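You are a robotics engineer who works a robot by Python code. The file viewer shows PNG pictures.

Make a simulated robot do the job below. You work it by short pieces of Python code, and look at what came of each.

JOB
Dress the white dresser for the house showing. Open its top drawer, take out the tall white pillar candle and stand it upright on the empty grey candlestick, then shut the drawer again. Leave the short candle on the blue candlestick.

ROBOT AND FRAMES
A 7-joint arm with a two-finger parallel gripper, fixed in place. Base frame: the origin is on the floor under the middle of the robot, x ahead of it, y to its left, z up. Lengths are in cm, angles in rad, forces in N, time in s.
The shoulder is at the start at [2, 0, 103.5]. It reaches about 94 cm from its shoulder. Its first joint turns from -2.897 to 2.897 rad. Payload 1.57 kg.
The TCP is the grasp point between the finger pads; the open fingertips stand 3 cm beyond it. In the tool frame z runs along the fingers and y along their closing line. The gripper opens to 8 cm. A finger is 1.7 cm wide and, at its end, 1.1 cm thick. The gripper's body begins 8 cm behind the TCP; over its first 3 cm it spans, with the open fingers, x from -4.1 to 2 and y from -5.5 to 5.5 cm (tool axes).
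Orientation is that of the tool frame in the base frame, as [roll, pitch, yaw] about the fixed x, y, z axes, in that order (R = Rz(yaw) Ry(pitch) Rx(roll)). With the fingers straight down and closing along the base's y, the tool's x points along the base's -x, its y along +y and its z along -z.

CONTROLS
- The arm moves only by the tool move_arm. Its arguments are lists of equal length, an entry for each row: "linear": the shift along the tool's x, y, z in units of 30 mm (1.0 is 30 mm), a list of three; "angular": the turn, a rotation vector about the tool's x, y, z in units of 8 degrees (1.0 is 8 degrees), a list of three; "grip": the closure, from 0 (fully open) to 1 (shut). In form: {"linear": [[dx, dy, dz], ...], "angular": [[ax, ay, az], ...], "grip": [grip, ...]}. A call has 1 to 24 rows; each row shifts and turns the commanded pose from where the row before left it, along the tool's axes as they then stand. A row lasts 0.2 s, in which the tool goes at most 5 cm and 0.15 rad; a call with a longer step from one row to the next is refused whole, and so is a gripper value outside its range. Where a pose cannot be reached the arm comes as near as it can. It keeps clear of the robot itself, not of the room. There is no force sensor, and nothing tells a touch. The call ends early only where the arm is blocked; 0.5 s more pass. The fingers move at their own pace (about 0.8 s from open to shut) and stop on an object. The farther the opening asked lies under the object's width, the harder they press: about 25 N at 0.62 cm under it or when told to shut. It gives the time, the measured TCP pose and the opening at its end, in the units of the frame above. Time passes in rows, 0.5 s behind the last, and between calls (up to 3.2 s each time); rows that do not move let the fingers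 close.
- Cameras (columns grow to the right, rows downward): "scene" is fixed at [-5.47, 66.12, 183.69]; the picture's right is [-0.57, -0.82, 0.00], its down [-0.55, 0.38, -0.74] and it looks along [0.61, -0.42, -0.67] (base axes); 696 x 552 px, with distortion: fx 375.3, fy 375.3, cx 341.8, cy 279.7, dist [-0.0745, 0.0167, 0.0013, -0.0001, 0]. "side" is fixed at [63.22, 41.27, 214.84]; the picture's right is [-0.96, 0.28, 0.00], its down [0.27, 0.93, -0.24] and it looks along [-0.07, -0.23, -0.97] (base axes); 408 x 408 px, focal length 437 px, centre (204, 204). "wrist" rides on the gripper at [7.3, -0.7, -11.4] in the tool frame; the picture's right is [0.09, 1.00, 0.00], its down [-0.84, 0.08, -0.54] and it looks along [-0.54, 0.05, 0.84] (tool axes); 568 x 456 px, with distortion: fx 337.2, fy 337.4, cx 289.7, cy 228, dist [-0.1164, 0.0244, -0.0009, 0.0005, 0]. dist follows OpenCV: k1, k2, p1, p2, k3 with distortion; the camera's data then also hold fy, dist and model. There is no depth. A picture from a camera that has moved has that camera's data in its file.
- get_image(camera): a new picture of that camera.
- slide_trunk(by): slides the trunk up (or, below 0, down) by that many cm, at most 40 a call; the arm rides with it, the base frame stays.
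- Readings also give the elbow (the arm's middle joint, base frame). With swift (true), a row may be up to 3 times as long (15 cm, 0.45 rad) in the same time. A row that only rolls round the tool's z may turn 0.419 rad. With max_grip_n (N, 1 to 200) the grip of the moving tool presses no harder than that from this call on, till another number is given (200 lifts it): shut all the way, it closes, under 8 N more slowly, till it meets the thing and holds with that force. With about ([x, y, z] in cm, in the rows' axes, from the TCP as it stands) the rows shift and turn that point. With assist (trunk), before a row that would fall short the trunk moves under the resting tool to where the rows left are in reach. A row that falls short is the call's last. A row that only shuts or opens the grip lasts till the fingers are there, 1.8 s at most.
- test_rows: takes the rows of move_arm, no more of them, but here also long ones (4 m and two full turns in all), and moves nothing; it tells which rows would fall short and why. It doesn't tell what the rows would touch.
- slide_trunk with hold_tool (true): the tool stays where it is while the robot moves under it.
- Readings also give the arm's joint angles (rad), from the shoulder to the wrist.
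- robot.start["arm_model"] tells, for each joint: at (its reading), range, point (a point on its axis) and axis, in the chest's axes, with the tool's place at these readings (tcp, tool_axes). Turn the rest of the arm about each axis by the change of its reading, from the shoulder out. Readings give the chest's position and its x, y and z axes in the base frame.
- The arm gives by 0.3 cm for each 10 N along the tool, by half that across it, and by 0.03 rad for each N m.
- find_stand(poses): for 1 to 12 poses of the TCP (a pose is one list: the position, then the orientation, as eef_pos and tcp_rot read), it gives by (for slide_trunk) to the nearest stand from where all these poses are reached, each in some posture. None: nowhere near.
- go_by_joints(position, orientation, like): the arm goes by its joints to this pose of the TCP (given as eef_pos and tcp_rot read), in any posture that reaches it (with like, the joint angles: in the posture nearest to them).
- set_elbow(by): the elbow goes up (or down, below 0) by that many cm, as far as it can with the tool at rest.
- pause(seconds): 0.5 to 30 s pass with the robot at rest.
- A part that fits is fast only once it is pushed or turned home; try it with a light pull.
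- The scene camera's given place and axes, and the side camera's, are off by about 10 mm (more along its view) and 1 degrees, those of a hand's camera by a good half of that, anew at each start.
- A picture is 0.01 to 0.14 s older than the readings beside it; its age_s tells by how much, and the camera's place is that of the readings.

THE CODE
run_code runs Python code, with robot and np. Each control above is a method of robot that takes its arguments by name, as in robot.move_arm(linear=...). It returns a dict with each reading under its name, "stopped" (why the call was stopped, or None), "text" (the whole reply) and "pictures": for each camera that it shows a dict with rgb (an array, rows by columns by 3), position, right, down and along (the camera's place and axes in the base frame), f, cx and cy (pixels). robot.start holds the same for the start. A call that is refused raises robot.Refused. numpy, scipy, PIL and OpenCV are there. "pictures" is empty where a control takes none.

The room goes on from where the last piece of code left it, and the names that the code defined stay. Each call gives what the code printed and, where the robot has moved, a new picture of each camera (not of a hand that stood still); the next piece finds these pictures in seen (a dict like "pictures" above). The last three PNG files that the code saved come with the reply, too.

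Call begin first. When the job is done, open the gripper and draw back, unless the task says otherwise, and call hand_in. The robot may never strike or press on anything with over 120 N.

Request:
begin()

```text
The code runs in /workdir/runs/start0.
t: 0.0
eef_pos: [41.3, 1.38, 130.95]
tcp_rot: [3.14, 0.0, 3.141]
gripper_width: 7.99
joint angles: [-0.03, 0.101, 0.005, 1.148, 0.0, 1.892, 0.035]
elbow: [9.38, 0.53, 138.85]
trunk travel left (down, up): [-5.0, 6.5]
chest position: [-0.04, 0.04, 103.49]
chest axes: [[1.0, 0.0, 0.0], [0.0, 1.0, 0.0], [0.0, 0.0, 1.0]]
at 0 s; pictures: scene, wrist, side
```

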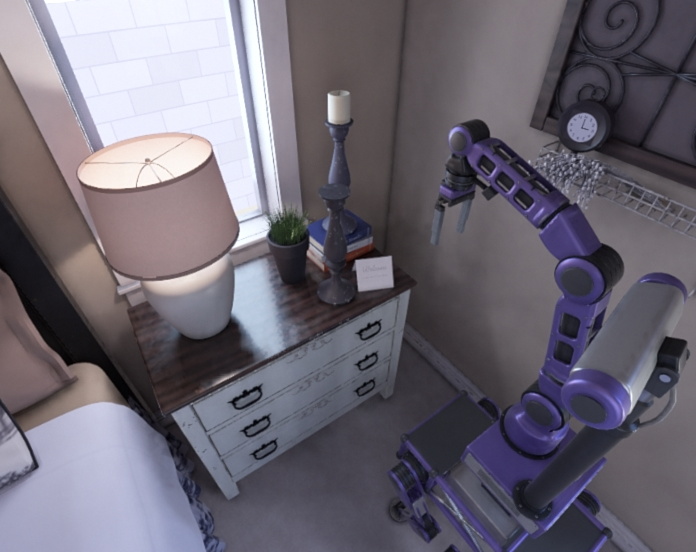

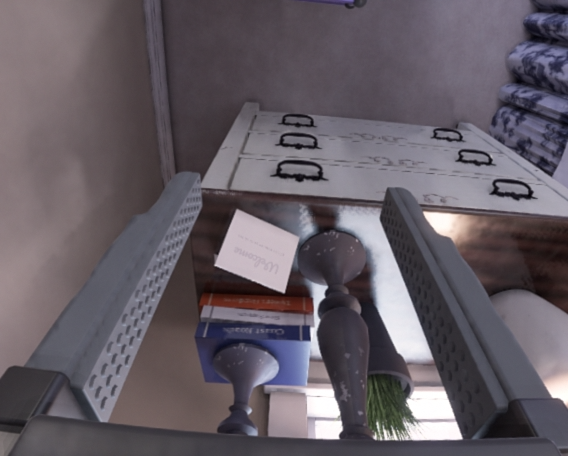

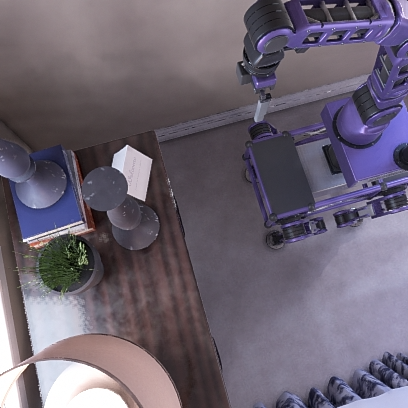

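```python
import numpy as np, cv2, json
from PIL import Image
s=robot.start
for k,v in s.items():
    if k!='pictures': print(k, v)
for k,p in s['pictures'].items():
    print(k,{a:b for a,b in p.items() if a!='rgb'})
for k,p in s['pictures'].items():
    im=Image.fromarray(p['rgb']); im.resize((im.width*2,im.height*2),Image.LANCZOS).save(f'{k}0.png')
print([m for m in dir(robot) if not m.startswith('_')])
```

```text
stopped None
text t: 0.0
eef_pos: [41.3, 1.38, 130.95]
tcp_rot: [3.14, 0.0, 3.141]
gripper_width: 7.99
joint angles: [-0.03, 0.101, 0.005, 1.148, 0.0, 1.892, 0.035]
elbow: [9.38, 0.53, 138.85]
trunk travel left (down, up): [-5.0, 6.5]
chest position: [-0.04, 0.04, 103.49]
chest axes: [[1.0, 0.0, 0.0], [0.0, 1.0, 0.0], [0.0, 0.0, 1.0]]
t 0.0
eef_pos [41.3, 1.38, 130.95]
tcp_rot [3.14, 0.0, 3.141]
gripper_width 7.99
joint angles [-0.03, 0.101, 0.005, 1.148, 0.0, 1.892, 0.035]
elbow [9.38, 0.53, 138.85]
trunk travel left (down, up) [-5.0, 6.5]
chest position [-0.04, 0.04, 103.49]
chest axes [[1.0, 0.0, 0.0], [0.0, 1.0, 0.0], [0.0, 0.0, 1.0]]
arm_model {'at': [-0.0295, 0.10158, 0.00559, 1.1486, -0.0007, 1.89159, 0.03508], 'range': [[-2.86234, 2.86234], [-1.46608, 2.05949], [-2.56563, 2.56563], [0.03491, 2.56563], [-2.86234, 2.86234], [-2.00713, 2.00713], [-3.00197, 3.00197]], 'point': [[2.0, 0.0, -15.0], [2.0, 0.0, 0.0], [3.09, 0.03, 10.74], [9.23, 0.23, 35.45], [18.72, 0.56, 42.4], [41.29, 1.35, 49.9], [41.29, 1.35, 42.9]], 'axis': [[0.0, 0.0, -1.0], [-0.0295, 0.9996, 0.0], [0.1013, 0.003, 0.9948], [-0.0351, 0.9994, 0.0006], [0.9484, 0.0331, 0.3152], [-0.0349, 0.9994, 0.0], [0.0, 0.0, -1.0]], 'slides': [False, False, False, False, False, False, False], 'tcp': [41.29, 1.35, 27.4], 'tool_axes': [[-1.0, 0.0001, 0.0], [0.0001, 1.0, 0.0], [0.0, 0.0, -1.0]]}
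scene {'position': array([ -5.47,  66.12, 183.69]), 'right': array([-0.5709, -0.821 ,  0.    ]), 'down': array([-0.5511,  0.3832, -0.7413]), 'along': array([ 0.6086, -0.4232, -0.6712]), 'f': 375.3, 'cx': 341.8, 'cy': 279.7, 'fy': 375.3, 'dist': array([-0.0745,  0.0167,  0.0013, -0.0001,  0.    ]), 'model': 'radial', 'age_s': 0.127}
wrist {'position': array([ 34.06,   0.7 , 142.23]), 'right': array([-9.330e-02,  9.957e-01,  1.000e-04]), 'down': array([0.8364, 0.0783, 0.5425]), 'along': array([ 0.5401,  0.0507, -0.8401]), 'f': 337.2, 'cx': 289.7, 'cy': 228.0, 'fy': 337.4, 'dist': array([-0.1164,  0.0244, -0.0009,  0.0005,  0.    ]), 'model': 'radial', 'age_s': 0.025}
side {'position': array([ 63.22,  41.27, 214.84]), 'right': array([-0.9596,  0.2812,  0.    ]), 'down': array([ 0.2727,  0.9306, -0.2441]), 'along': array([-0.0686, -0.2342, -0.9698]), 'f': 437.1, 'cx': 204.0, 'cy': 204.0, 'age_s': 0.1}
['Refused', 'start']
at 0 s; pictures: scene0.png, wrist0.png, side0.png
```

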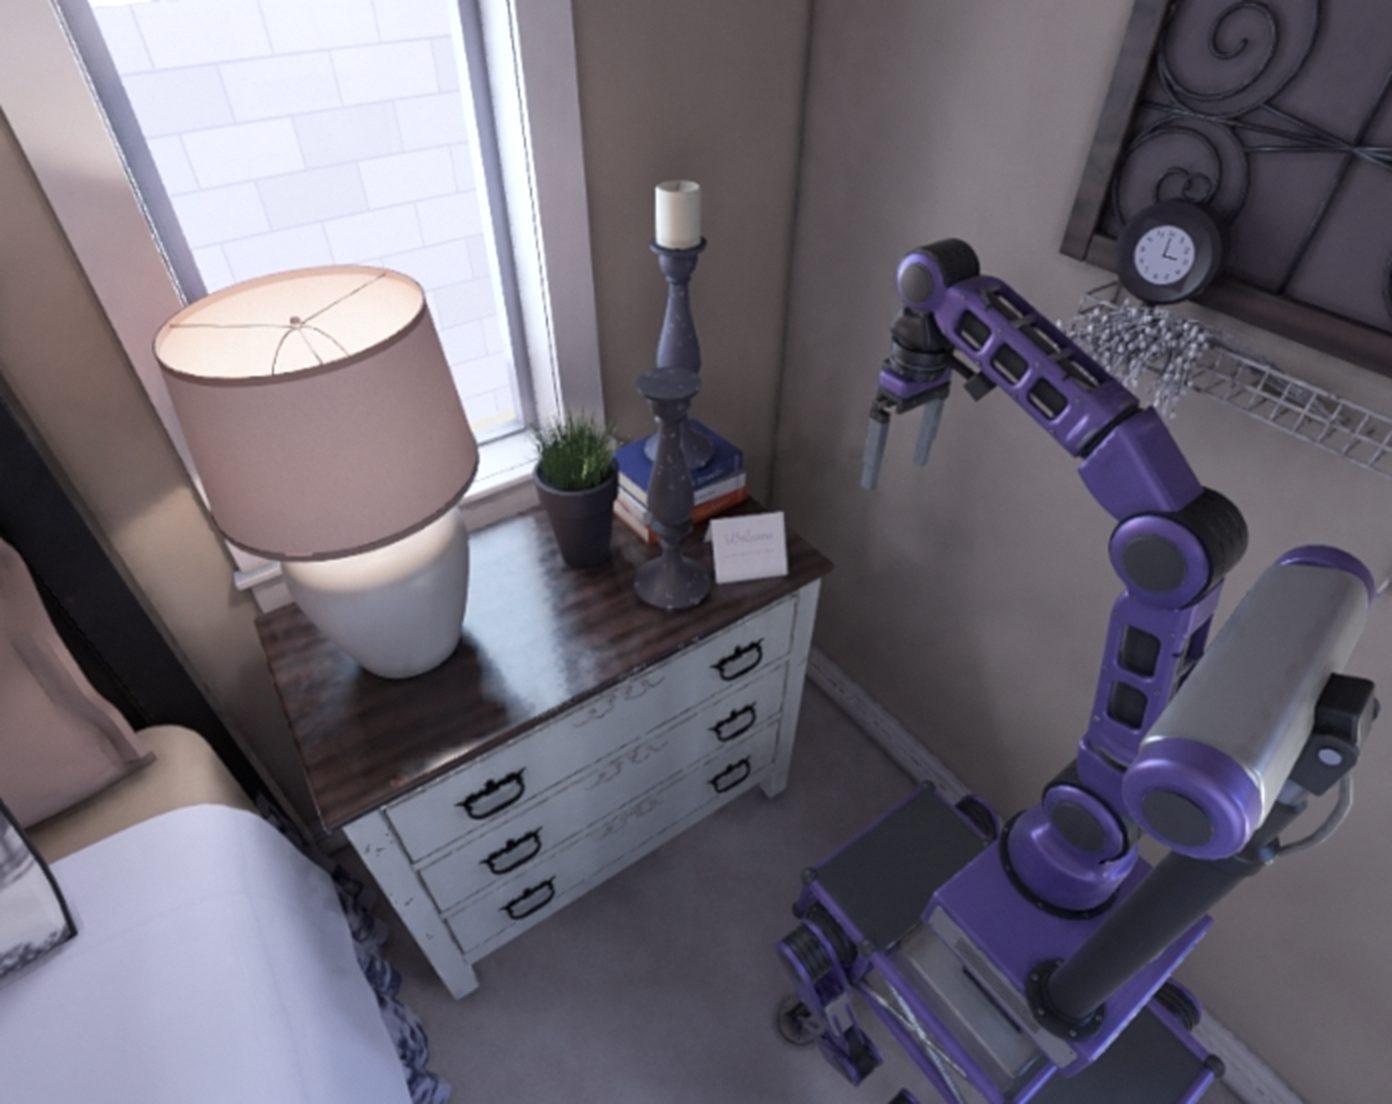

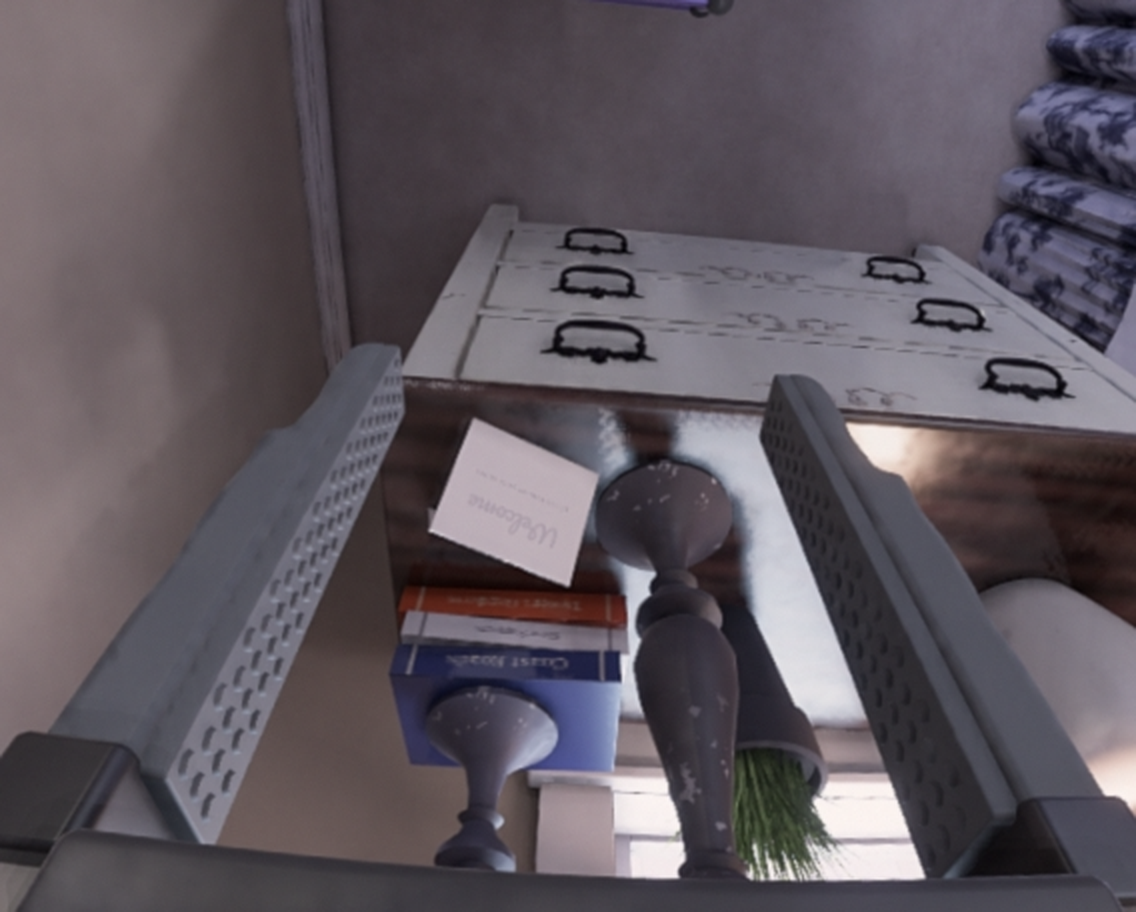

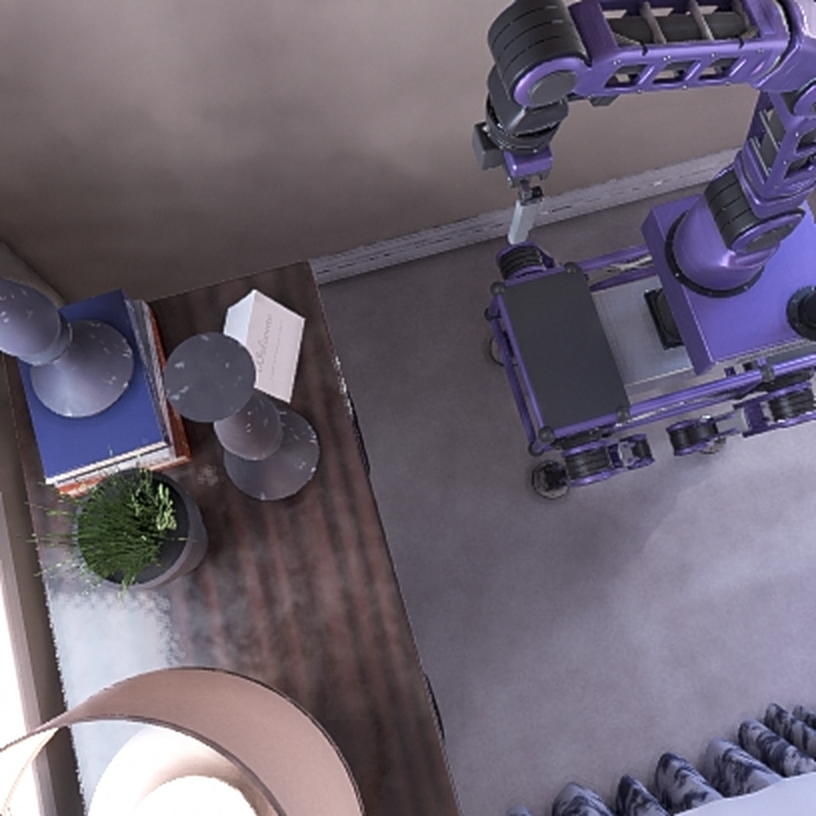

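```python
from scipy.spatial.transform import Rotation as Rot
from scipy.optimize import least_squares
np.set_printoptions(precision=2, suppress=True)
def KD(p):
    K=np.array([[p['f'],0,p['cx']],[0,p.get('fy',p['f']),p['cy']],[0,0,1.]])
    d=np.array(p.get('dist',np.zeros(5)),float)
    return K,d
def CR(p): return np.array([p['right'],p['down'],p['along']],float)
def ray(p,uv):
    K,d=KD(p)
    n=cv2.undistortPointsIter(np.array([[uv]],float),K,d,None,None,(3,100,1e-9))[0,0]
    v=CR(p).T@np.array([n[0],n[1],1.]); return np.array(p['position'],float),v/np.linalg.norm(v)
def proj(p,X):
    K,d=KD(p); X=np.atleast_2d(np.array(X,float))
    c=(X-np.array(p['position']))@CR(p).T
    uv,_=cv2.projectPoints(c,np.zeros(3),np.zeros(3),K,d); return uv[:,0].squeeze()
def tri(*obs):
    A=np.zeros((3,3));b=np.zeros(3);rs=[]
    for p,uv in obs:
        o,v=ray(p,uv);M=np.eye(3)-np.outer(v,v);A+=M;b+=M@o;rs.append((o,M))
    X=np.linalg.solve(A,b); return X,np.array([np.linalg.norm(M@(X-o)) for o,M in rs])
def onpl(p,uv,ax,val):
    o,v=ray(p,uv); return o+v*(val-o[ax])/v[ax]
def crop(p,box,name,sc=4,grid=True,gain=1.0):
    x0,y0,x1,y1=box
    a=p['rgb'][y0:y1,x0:x1]
    if gain!=1: a=(255*np.clip((a/255.)**(1/gain),0,1)).astype(np.uint8)
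    a=cv2.resize(np.ascontiguousarray(a),None,fx=sc,fy=sc,interpolation=cv2.INTER_CUBIC)
    if grid:
        st=10 if sc>=5 else (20 if sc>=3 else 50)
        for x in range((x0+st-1)//st*st,x1,st):
            X=int((x-x0+.5)*sc);cv2.line(a,(X,0),(X,8),(255,255,0),1);cv2.putText(a,str(x),(X-12,20),0,0.4,(255,255,0),1)
        for y in range((y0+st-1)//st*st,y1,st):
            Y=int((y-y0+.5)*sc);cv2.line(a,(0,Y),(8,Y),(255,255,0),1);cv2.putText(a,str(y),(10,Y+4),0,0.4,(255,255,0),1)
    Image.fromarray(a).save(name)
S0,W0,D0=[s['pictures'][k] for k in ('scene','wrist','side')]
print('top corner front right',tri((S0,(416.5,284)),(W0,(201,188)),(D0,(154.5,130.5))))
print('stick base',tri((S0,(336.5,290)),(W0,(332,257)),(D0,(135.5,226))))
print('stick top',tri((S0,(334.5,191.5)),(D0,(105,188))))
print('R handle',tri((S0,(369,328)),(W0,(299.5,177))))
print('L handle',tri((S0,(245.5,395)),(W0,(512,196))))
print('R foot',tri((S0,(386,398)),(W0,(247,103))))
crop(S0,(200,290,420,480),'a.png',5,gain=1.4)
crop(W0,(240,100,568,230),'b.png',4,gain=1.3)
```

```text
top corner front right (array([ 61.75, -13.82,  90.18]), array([0.2 , 1.77, 1.63]))
stick base (array([74.84, 12.33, 90.28]), array([0.72, 1.26, 0.62]))
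stick top (array([ 75.53,  12.16, 130.1 ]), array([0.18, 0.18]))
R handle (array([63.52,  5.6 , 76.65]), array([0.25, 0.25]))
L handle (array([63.6 , 55.16, 76.34]), array([0.59, 0.59]))
R foot (array([ 66.06, -13.06,   4.54]), array([0.84, 0.84]))
at 0 s; pictures: a.png, b.png
```

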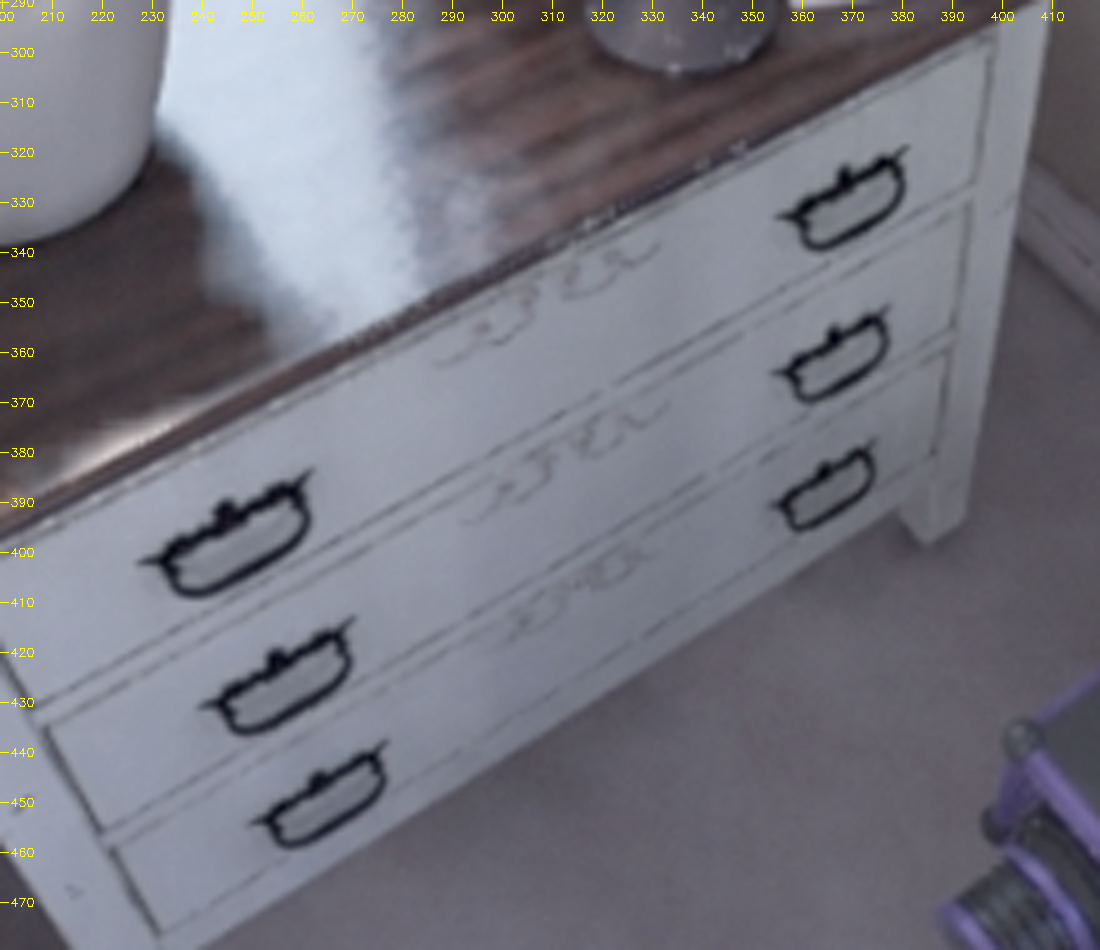

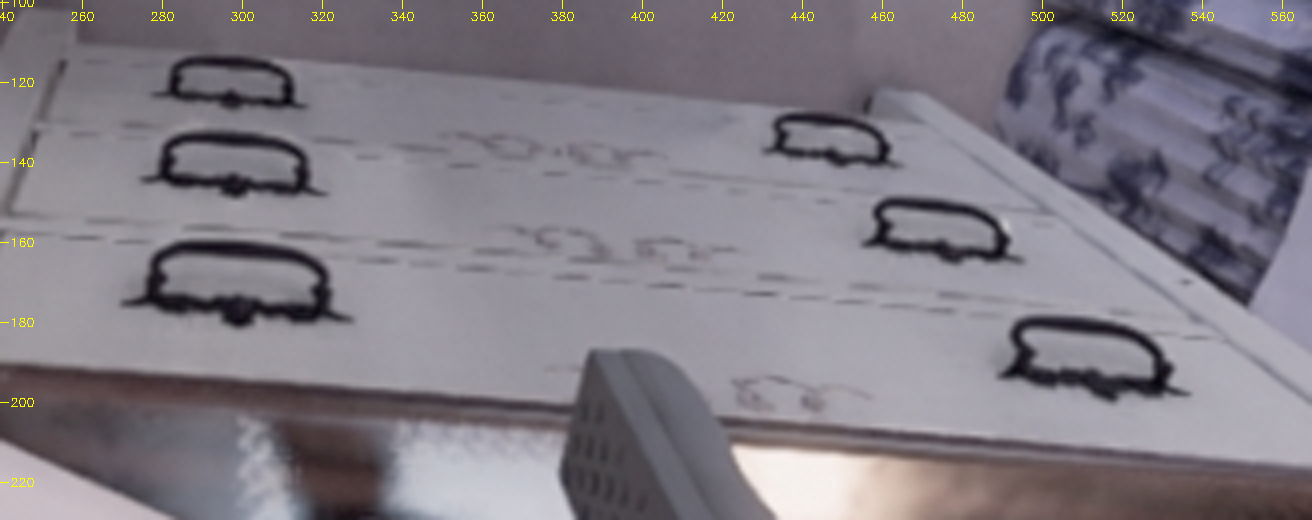

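```python
last=dict(s)
def R_of(rpy): return Rot.from_euler('xyz',rpy).as_matrix()
def rpy_of(R): return Rot.from_matrix(R).as_euler('xyz').tolist()
def cur(): return np.array(last['eef_pos'],float),R_of(last['tcp_rot'])
def mkR(z,x):
    z=np.array(z,float);z/=np.linalg.norm(z);x=np.array(x,float);x=x-z*(x@z);x/=np.linalg.norm(x)
    return np.column_stack([x,np.cross(z,x),z])
GR=0.0
def rows(p0,R0,p1,R1,step=2.5,ast=0.12,n=None):
    p0=np.array(p0,float);p1=np.array(p1,float)
    rv=Rot.from_matrix(R0.T@R1).as_rotvec()
    if n is None: n=int(max(1,np.ceil(np.linalg.norm(p1-p0)/step),np.ceil(np.linalg.norm(rv)/ast)))
    L=[];A=[];R=R0.copy()
    for i in range(n):
        L.append((R.T@(p1-p0)/n/3).tolist());A.append((rv/n/np.deg2rad(8)).tolist())
        R=R@Rot.from_rotvec(rv/n).as_matrix()
    return L,A
def rep(r):
    global last
    last=r
    print('t',r['t'],'pos',r['eef_pos'],'rot',r['tcp_rot'],'w',r['gripper_width'],'q',r['joint angles'],'elb',r['elbow'],'chest',r['chest position'][2],'stop',r['stopped'])
def path(wps,step=2.5,ast=0.12,start=None):
    p,R=start if start else cur();L=[];A=[]
    for p1,R1 in wps:
        if R1 is None:R1=R
        l,a=rows(p,R,p1,R1,step,ast);L+=l;A+=a;p,R=np.array(p1,float),R1
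    return L,A
def test(wps,step=4,ast=0.14):
    p,R=cur();L=[];A=[]
    for p1,R1 in wps:
        if R1 is None:R1=R
        l,a=rows(p,R,p1,R1,15,0.5);L+=l;A+=a;p,R=np.array(p1,float),R1
    r=robot.test_rows(linear=L,angular=A,grip=[GR]*len(L));print(len(L),'rows:',r['text']);return r
def go(p,R=None,step=2.5,ast=0.12,g=None,**kw):
    global GR
    if g is not None: GR=g
    L,A=path([(p,R)],step,ast)
    for i in range(0,len(L),24):
        r=robot.move_arm(linear=L[i:i+24],angular=A[i:i+24],grip=[GR]*len(L[i:i+24]),**kw);rep(r)
        if r['stopped']: print(r['text']);break
    return r
def grip(g,n=1,**kw):
    global GR
    GR=g
    r=robot.move_arm(linear=[[0,0,0]]*n,angular=[[0,0,0]]*n,grip=[g]*n,**kw);rep(r);return r
def pic(c='wrist'):
    return robot.get_image(camera=c)['pictures'][c]
am=s['arm_model']
def fk(q,chest=np.array([-0.04,0.04,103.49])):
    Rr=np.eye(3);t=np.zeros(3);pts=[]
    for i in range(7):
        a=np.array(am['axis'][i]);pt=np.array(am['point'][i])
        pts.append(Rr@pt+t+chest)
        Ri=Rot.from_rotvec(a/np.linalg.norm(a)*(q[i]-am['at'][i])).as_matrix()
        t=t+Rr@(pt-Ri@pt);Rr=Rr@Ri
    return Rr@np.array(am['tcp'])+t+chest, Rr@np.array(am['tool_axes']).T, np.array(pts)
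print(fk(s['joint angles']))
print('deck',tri((S0,(464,394)),(D0,(286,134))),tri((S0,(404,438)),(D0,(272,218))))
print('block',tri((S0,(466,449)),(D0,(352,183))))
def Rpitch(a,roll=0,yaw=0):
    # a: degrees under the horizontal; roll 0: camera below/behind
    a=np.deg2rad(a)
    R=mkR([np.cos(a),0,-np.sin(a)],[-np.sin(a),0,-np.cos(a)])
    return Rot.from_euler('z',yaw,degrees=True).as_matrix()@R@Rot.from_euler('z',roll,degrees=True).as_matrix()
test([((45,5.6,92),Rpitch(80))])
for y in (5.6,55):
  for a in (0,20,40):
    for roll in (90,-90):
        print(y,a,roll,robot.find_stand(poses=[[x,y,73]+rpy_of(Rpitch(a,roll)) for x in (60,48,35)])['text'])
```

```text
(array([ 41.23,   1.4 , 130.93]), array([[-1., -0.,  0.],
       [-0.,  1.,  0.],
       [-0.,  0., -1.]]), array([[  1.96,   0.04,  88.49],
       [  1.96,   0.04, 103.49],
       [  3.04,   0.07, 114.23],
       [  9.17,   0.27, 138.94],
       [ 18.65,   0.6 , 145.91],
       [ 41.21,   1.39, 153.43],
       [ 41.22,   1.39, 146.43]]))
deck (array([22.49, -3.63, 79.97]), array([3.09, 3.09])) (array([29.72, 15.57, 58.13]), array([0.05, 0.05]))
block (array([ 9.7 , 17.06, 88.83]), array([0.06, 0.06]))
3 rows: every row is in reach
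5.6 0 90 by: 0.0
5.6 0 -90 by: 0.0
5.6 20 90 by: None
5.6 20 -90 by: None
5.6 40 90 by: None
5.6 40 -90 by: None
55 0 90 by: None
55 0 -90 by: None
55 20 90 by: None
55 20 -90 by: None
55 40 90 by: None
55 40 -90 by: None
at 0 s; pictures: scene, wrist, side
```

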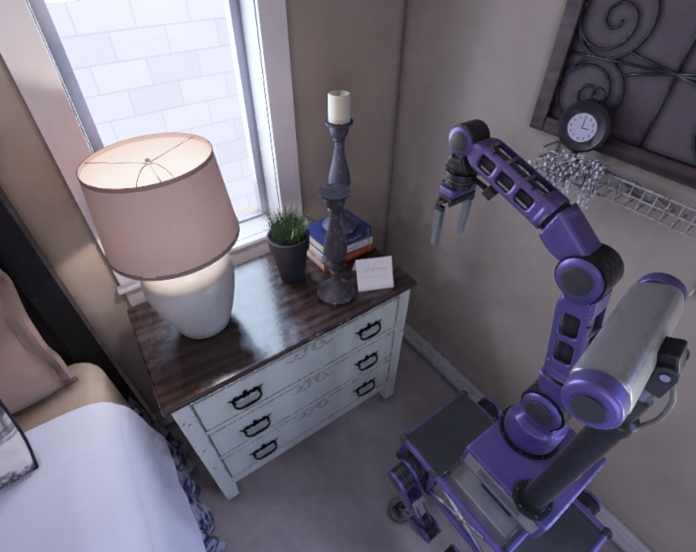

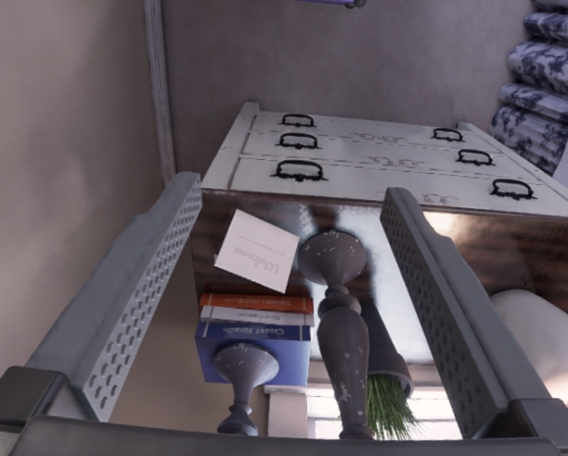

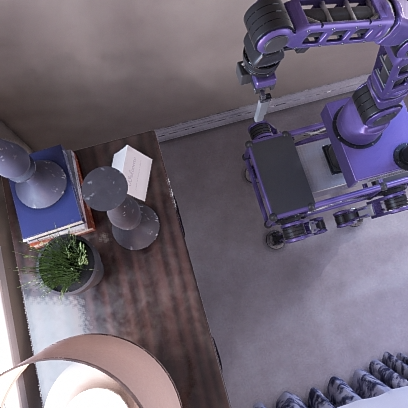

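```python
go((45,5.6,110),Rpitch(90),step=3.5)
W1=pic()
go((47,5.6,86),Rpitch(90),step=3.5)
W2=pic()
Image.fromarray(W1['rgb']).save('a.png')
uv=proj(W2,(63.5,5.6,76)).astype(int);print(uv)
crop(W2,(uv[0]-100,uv[1]-80,uv[0]+100,uv[1]+70),'b.png',5,gain=1.4)
```

```text
t 1.9 pos [45.21, 5.79, 109.92] rot [3.14, 0.0, 3.141] w 7.99 q [-0.087, 0.152, 0.049, 1.696, -0.009, 1.295, 0.14] elb [10.83, 0.96, 138.6] chest 103.49 stop None
t 3.8 pos [46.84, 5.35, 85.87] rot [3.14, -0.002, 3.141] w 7.99 q [-0.089, 0.499, 0.037, 1.963, -0.028, 0.681, 0.141] elb [22.36, 2.16, 133.4] chest 103.49 stop None
[276 322]
at 4 s; pictures: scene, wrist, side, a.png, b.png
```

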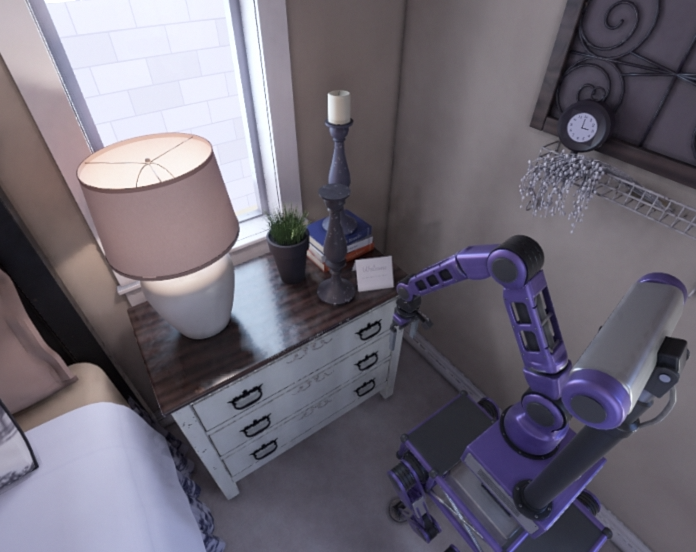

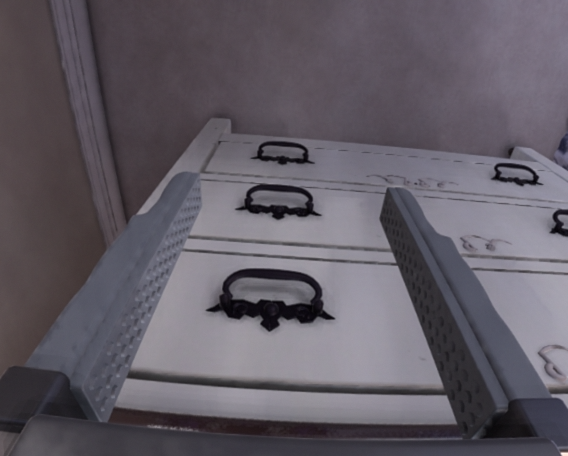

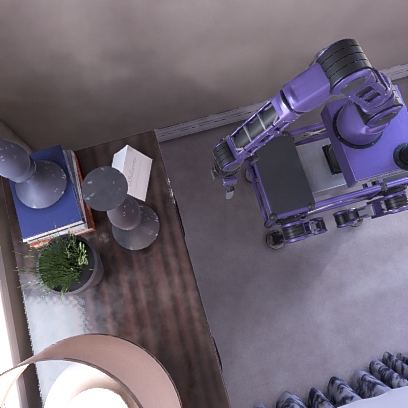

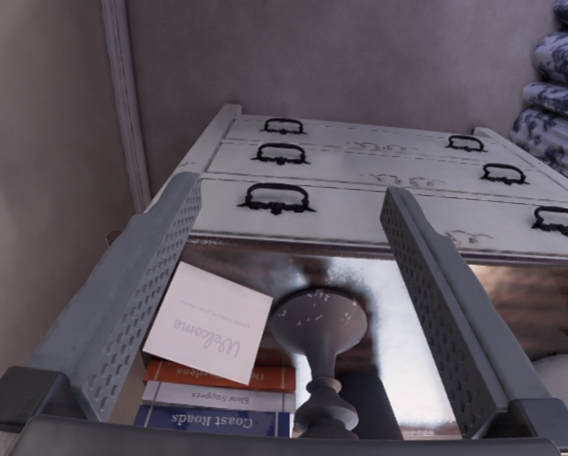

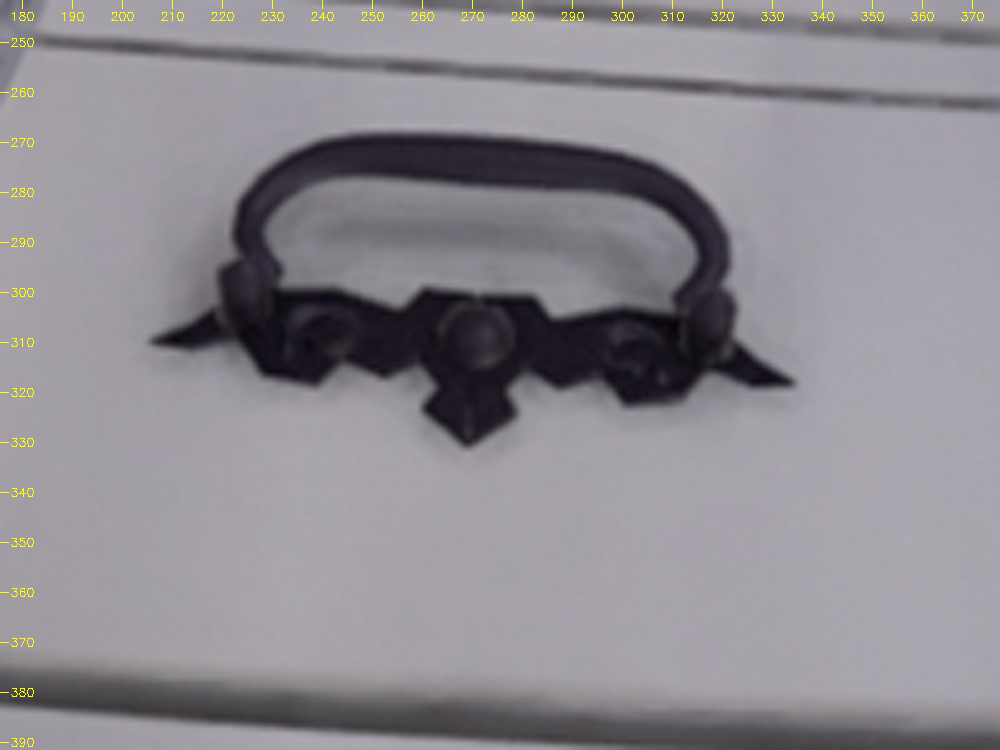

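```python
print(fk(last['joint angles'])[0])
go((53,5.6,73),Rpitch(75),step=3)
print(fk(last['joint angles'])[0])
W3=pic()
test([((53,18,76),Rpitch(80,0,-35))])
go((53,18,76),Rpitch(80,0,-35),step=3)
print(fk(last['joint angles'])[0])
W4=pic()
for W,n in((W3,'a.png'),(W4,'b.png')):
    uv=proj(W,(63.5,5.3,76)).astype(int);print(uv)
    crop(W,(max(0,uv[0]-120),max(0,uv[1]-100),uv[0]+120,min(456,uv[1]+70)),n,5,gain=1.4)
uv=proj(W1,(63.5,5.3,76)).astype(int)
crop(W1,(uv[0]-60,uv[1]-40,uv[0]+60,uv[1]+30),'c.png',8,gain=1.4)
```

```text
[46.81  5.43 85.93]
t 5.3 pos [53.07, 5.39, 73.18] rot [-3.135, 0.263, -3.14] w 7.99 q [-0.159, 0.813, -0.044, 1.929, -0.07, 0.143, 0.202] elb [30.12, 4.21, 125.63] chest 103.49 stop None
[52.99  5.44 73.07]
2 rows: every row is in reach
t 7.0 pos [52.82, 18.07, 76.21] rot [3.137, 0.173, 2.525] w 7.99 q [-0.654, 0.862, -0.34, 1.714, 0.22, 0.515, 0.869] elb [25.72, 16.73, 124.27] chest 103.49 stop None
[52.74 18.05 76.09]
[267 383]
[212 380]
at 7 s; pictures: scene, wrist, side, a.png, b.png, c.png
```

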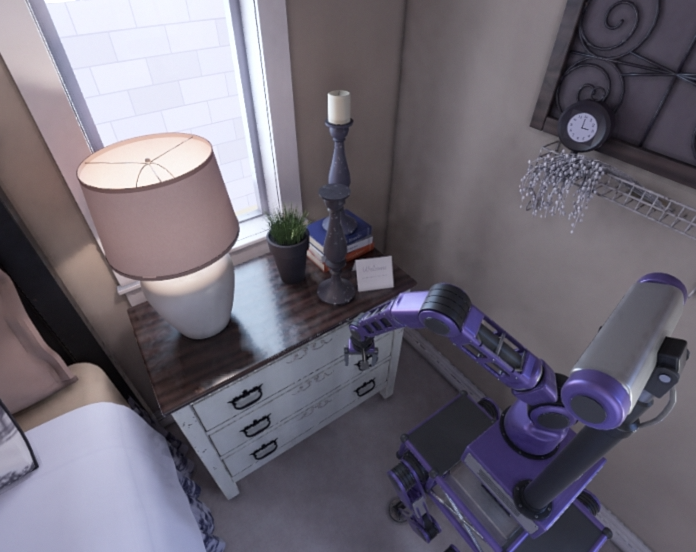

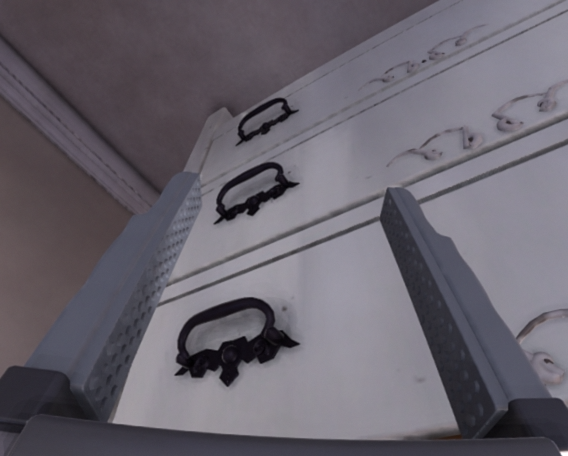

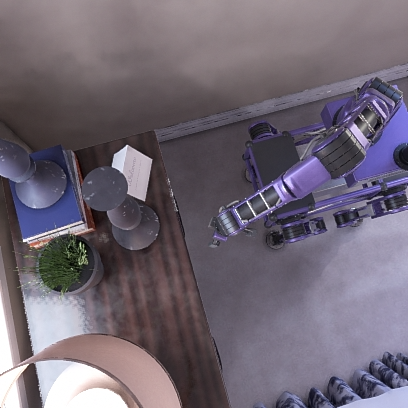

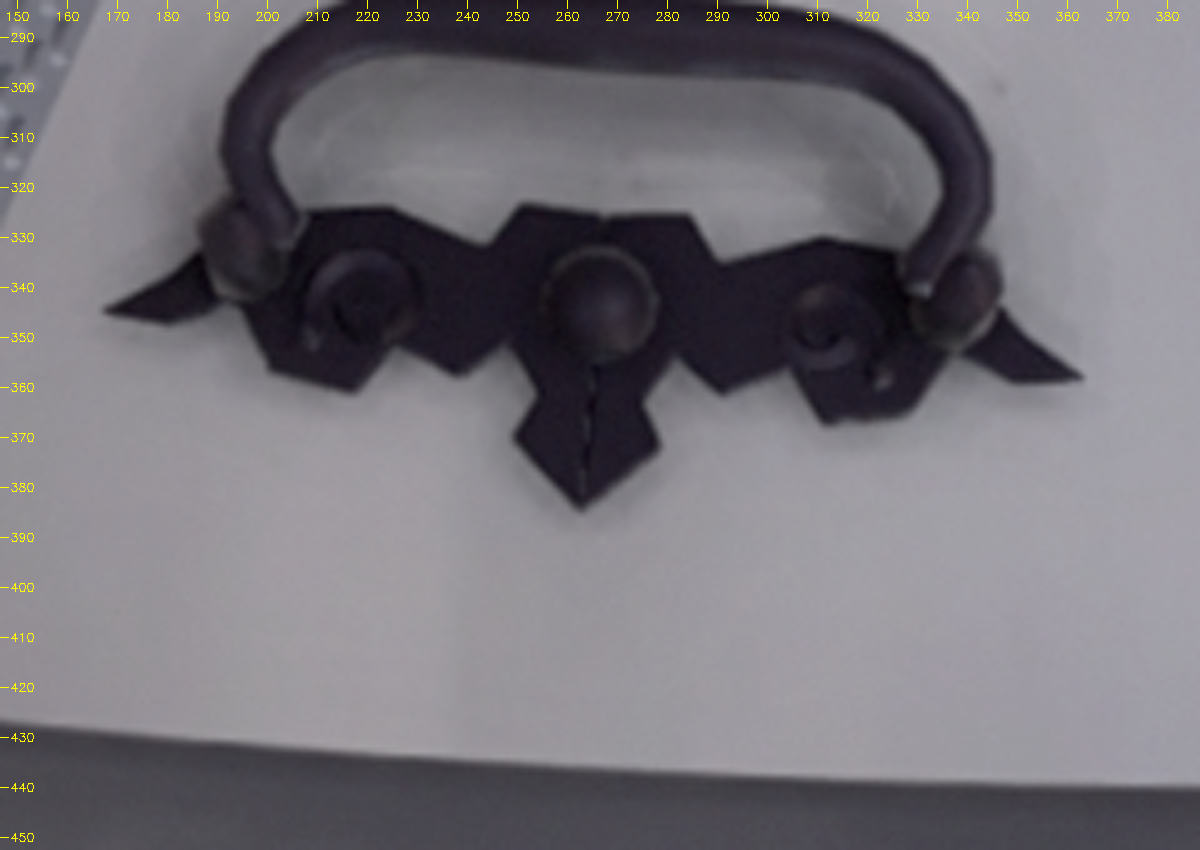

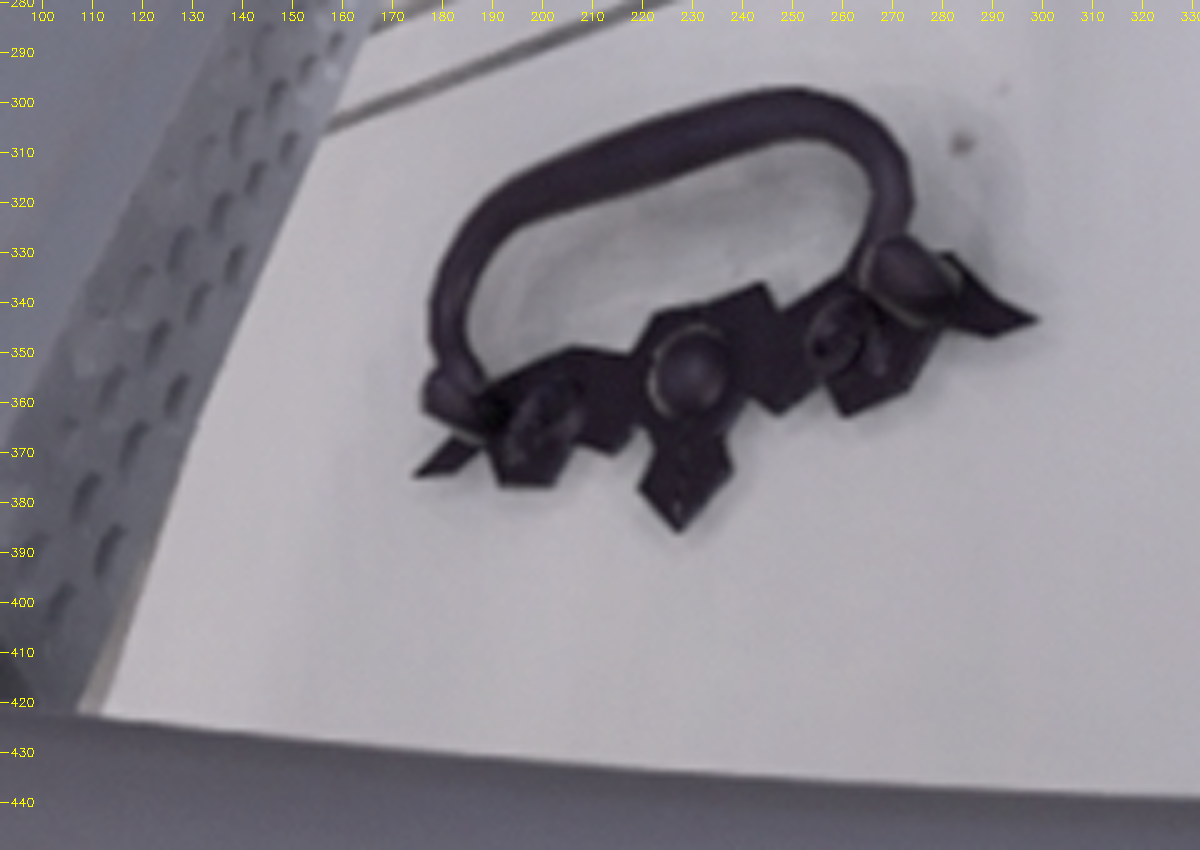

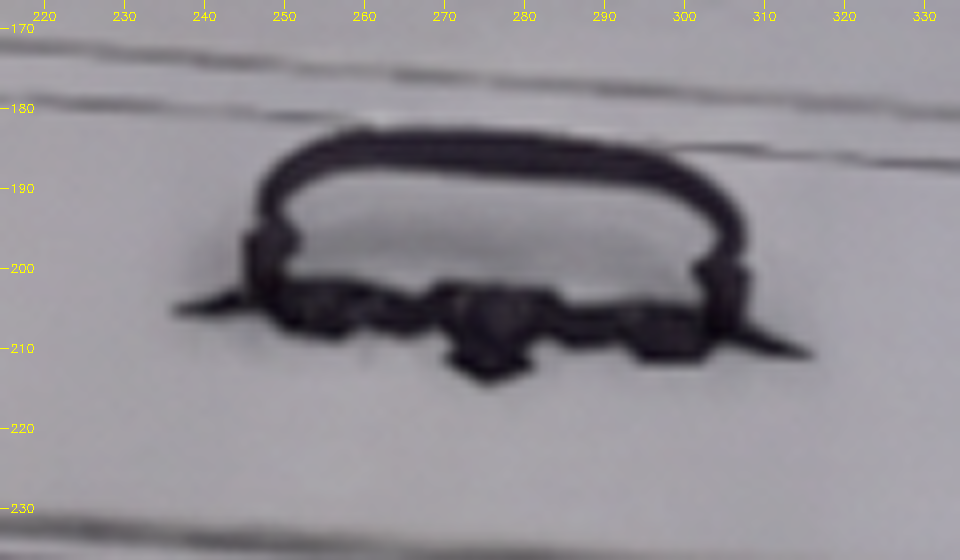

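```python
Ws=[W1,W2,W3,W4]
pts={'tipR':[(236,205.5),(205.5,310),(167.5,345),(174.5,375)],
'tipL':[(316,211),(334.5,318.5),(363,358),(299.5,343.5)],
'tipTop':[(275.5,214.5),(269,331),(263,385),(227.5,386)],
'postR':[(247.5,197),(224.5,298),(194.5,332),(181,358)],
'postL':[(305,201.5),(317.5,305),(339,342),(272,334)],
'bar':[(277,185.8),(271.5,273.5),(268,288),(222,310.5)]}
for k,v in pts.items(): print(k,tri(*zip(Ws,v)))
crop(W3,(150,230,390,400),'a.png',5,gain=1.4)
# drawer edges
for nm,uv in (('lower gap',(270,255.5)),('upper gap',(270,385))): print(nm,onpl(W2,uv,0,64.0))
for W in Ws: print(W['position'])
```

```text
tipR (array([65.24, -1.39, 73.53]), array([0.22, 0.13, 0.18, 0.22]))
tipL (array([65.05, 11.74, 73.62]), array([0.23, 0.15, 0.14, 0.21]))
tipTop (array([65.16,  5.17, 75.66]), array([0.24, 0.15, 0.13, 0.21]))
postR (array([63.91,  0.46, 72.93]), array([0.21, 0.12, 0.12, 0.21]))
postL (array([63.92,  9.88, 72.95]), array([0.25, 0.17, 0.07, 0.23]))
bar (array([63.09,  5.03, 69.7 ]), array([0.31, 0.18, 0.17, 0.34]))
lower gap [64.    4.54 65.31]
upper gap [64.    5.34 82.11]
[ 37.87   5.04 121.59]
[39.48  4.64 97.23]
[43.02  4.99 82.19]
[44.94 22.79 86.13]
at 7 s; pictures: a.png
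```

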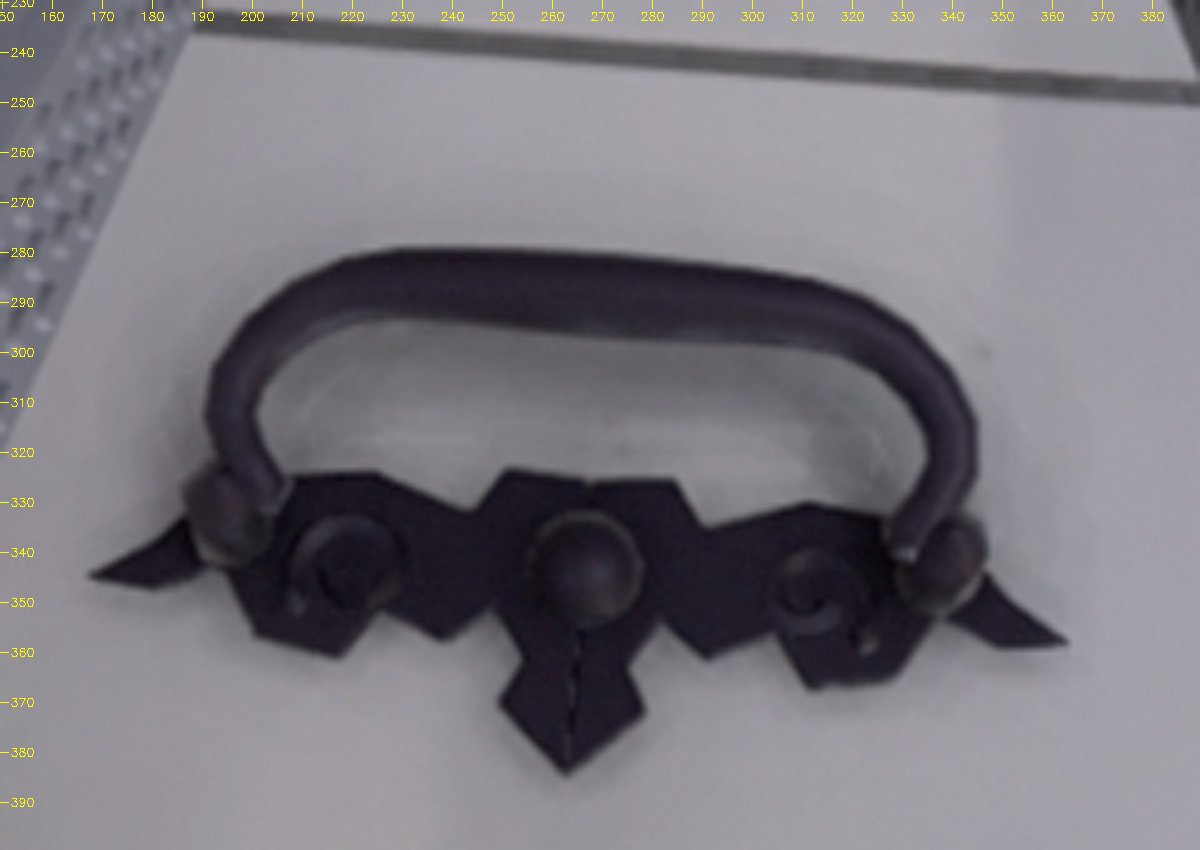

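```python
Rg=Rpitch(15,-90,15)
test([((48,35,78),Rpitch(50,-45,0)),((50,51.5,73),Rg),((62,54.5,70.2),Rg),((32,54.5,72),Rg)])
Rg2=Rpitch(15,90,15)
test([((48,35,78),Rpitch(50,45,0)),((50,51.5,73),Rg2),((62,54.5,70.2),Rg2),((32,54.5,72),Rg2)])
for uv in [(140,410),(170,450),(200,520),(215,550)]: print([onpl(S0,uv,2,z) for z in (60,30)])
```

```text
10 rows: every row is in reach
8 rows: every row is in reach
[array([90.76, 88.28, 60.  ]), array([114.1 ,  93.66,  30.  ])]
[array([70.  , 83.42, 60.  ]), array([88.31, 87.61, 30.  ])]
[array([44.15, 82.4 , 60.  ]), array([56.18, 86.35, 30.  ])]
[array([34.46, 81.6 , 60.  ]), array([44.15, 85.35, 30.  ])]
at 7 s; pictures: scene, wrist, side
```

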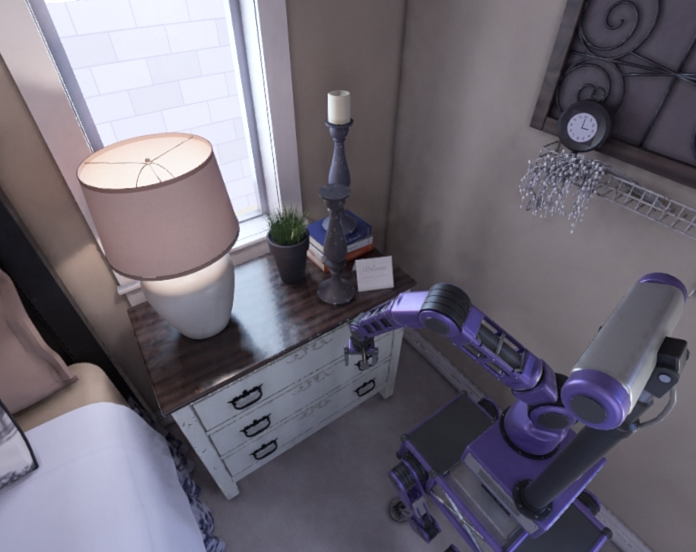

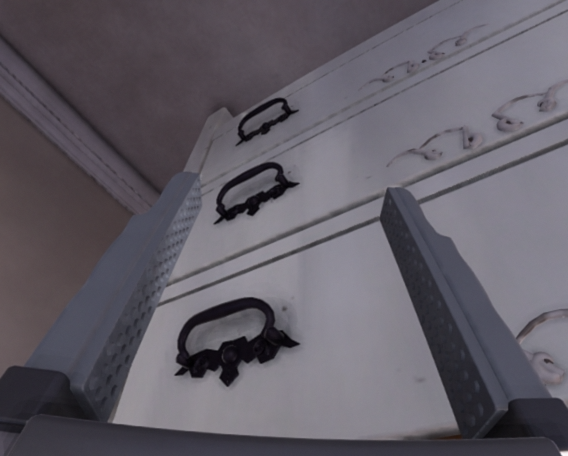

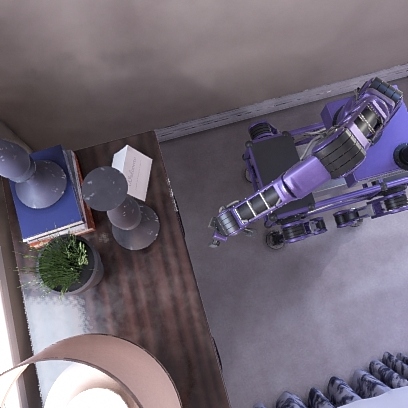

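```python
def snap():
    W=pic();W['tool']=cur();W['q']=last['joint angles'];W['chest']=last['chest position'];return W
go((47,35,78),Rpitch(60,0,0),step=3)
go((50,52,74),Rpitch(55,0,10),step=3)
W5=snap()
go((50,52,74),Rpitch(20,90,20),step=3)
W6=snap()
for W,n in ((W5,'a.png'),(W6,'b.png')):
    uv=proj(W,(64.5,54.5,72)).astype(int);print(uv)
    crop(W,(max(0,uv[0]-110),max(0,uv[1]-110),uv[0]+110,min(456,uv[1]+110)),n,5,gain=1.4)
```

```text
t 8.7 pos [47.04, 35.17, 77.83] rot [-3.134, 0.525, -3.136] w 7.99 q [-1.234, 0.89, -0.55, 1.826, 0.01, 0.176, 0.922] elb [13.64, 27.55, 123.82] chest 103.49 stop None
t 10.3 pos [50.06, 51.62, 74.04] rot [3.136, 0.607, -2.968] w 7.99 q [-1.251, 1.208, -0.532, 1.253, 0.019, 0.353, 0.951] elb [14.67, 32.29, 113.23] chest 103.49 stop None
t 13.5 pos [49.81, 52.24, 73.99] rot [1.914, 0.003, 1.925] w 7.99 q [-1.471, 1.398, -0.658, 1.475, 1.012, -0.524, 1.686] elb [7.98, 35.37, 107.17] chest 103.64 stop None
[280 271]
[323 166]
at 14 s; pictures: scene, wrist, side, a.png, b.png
```

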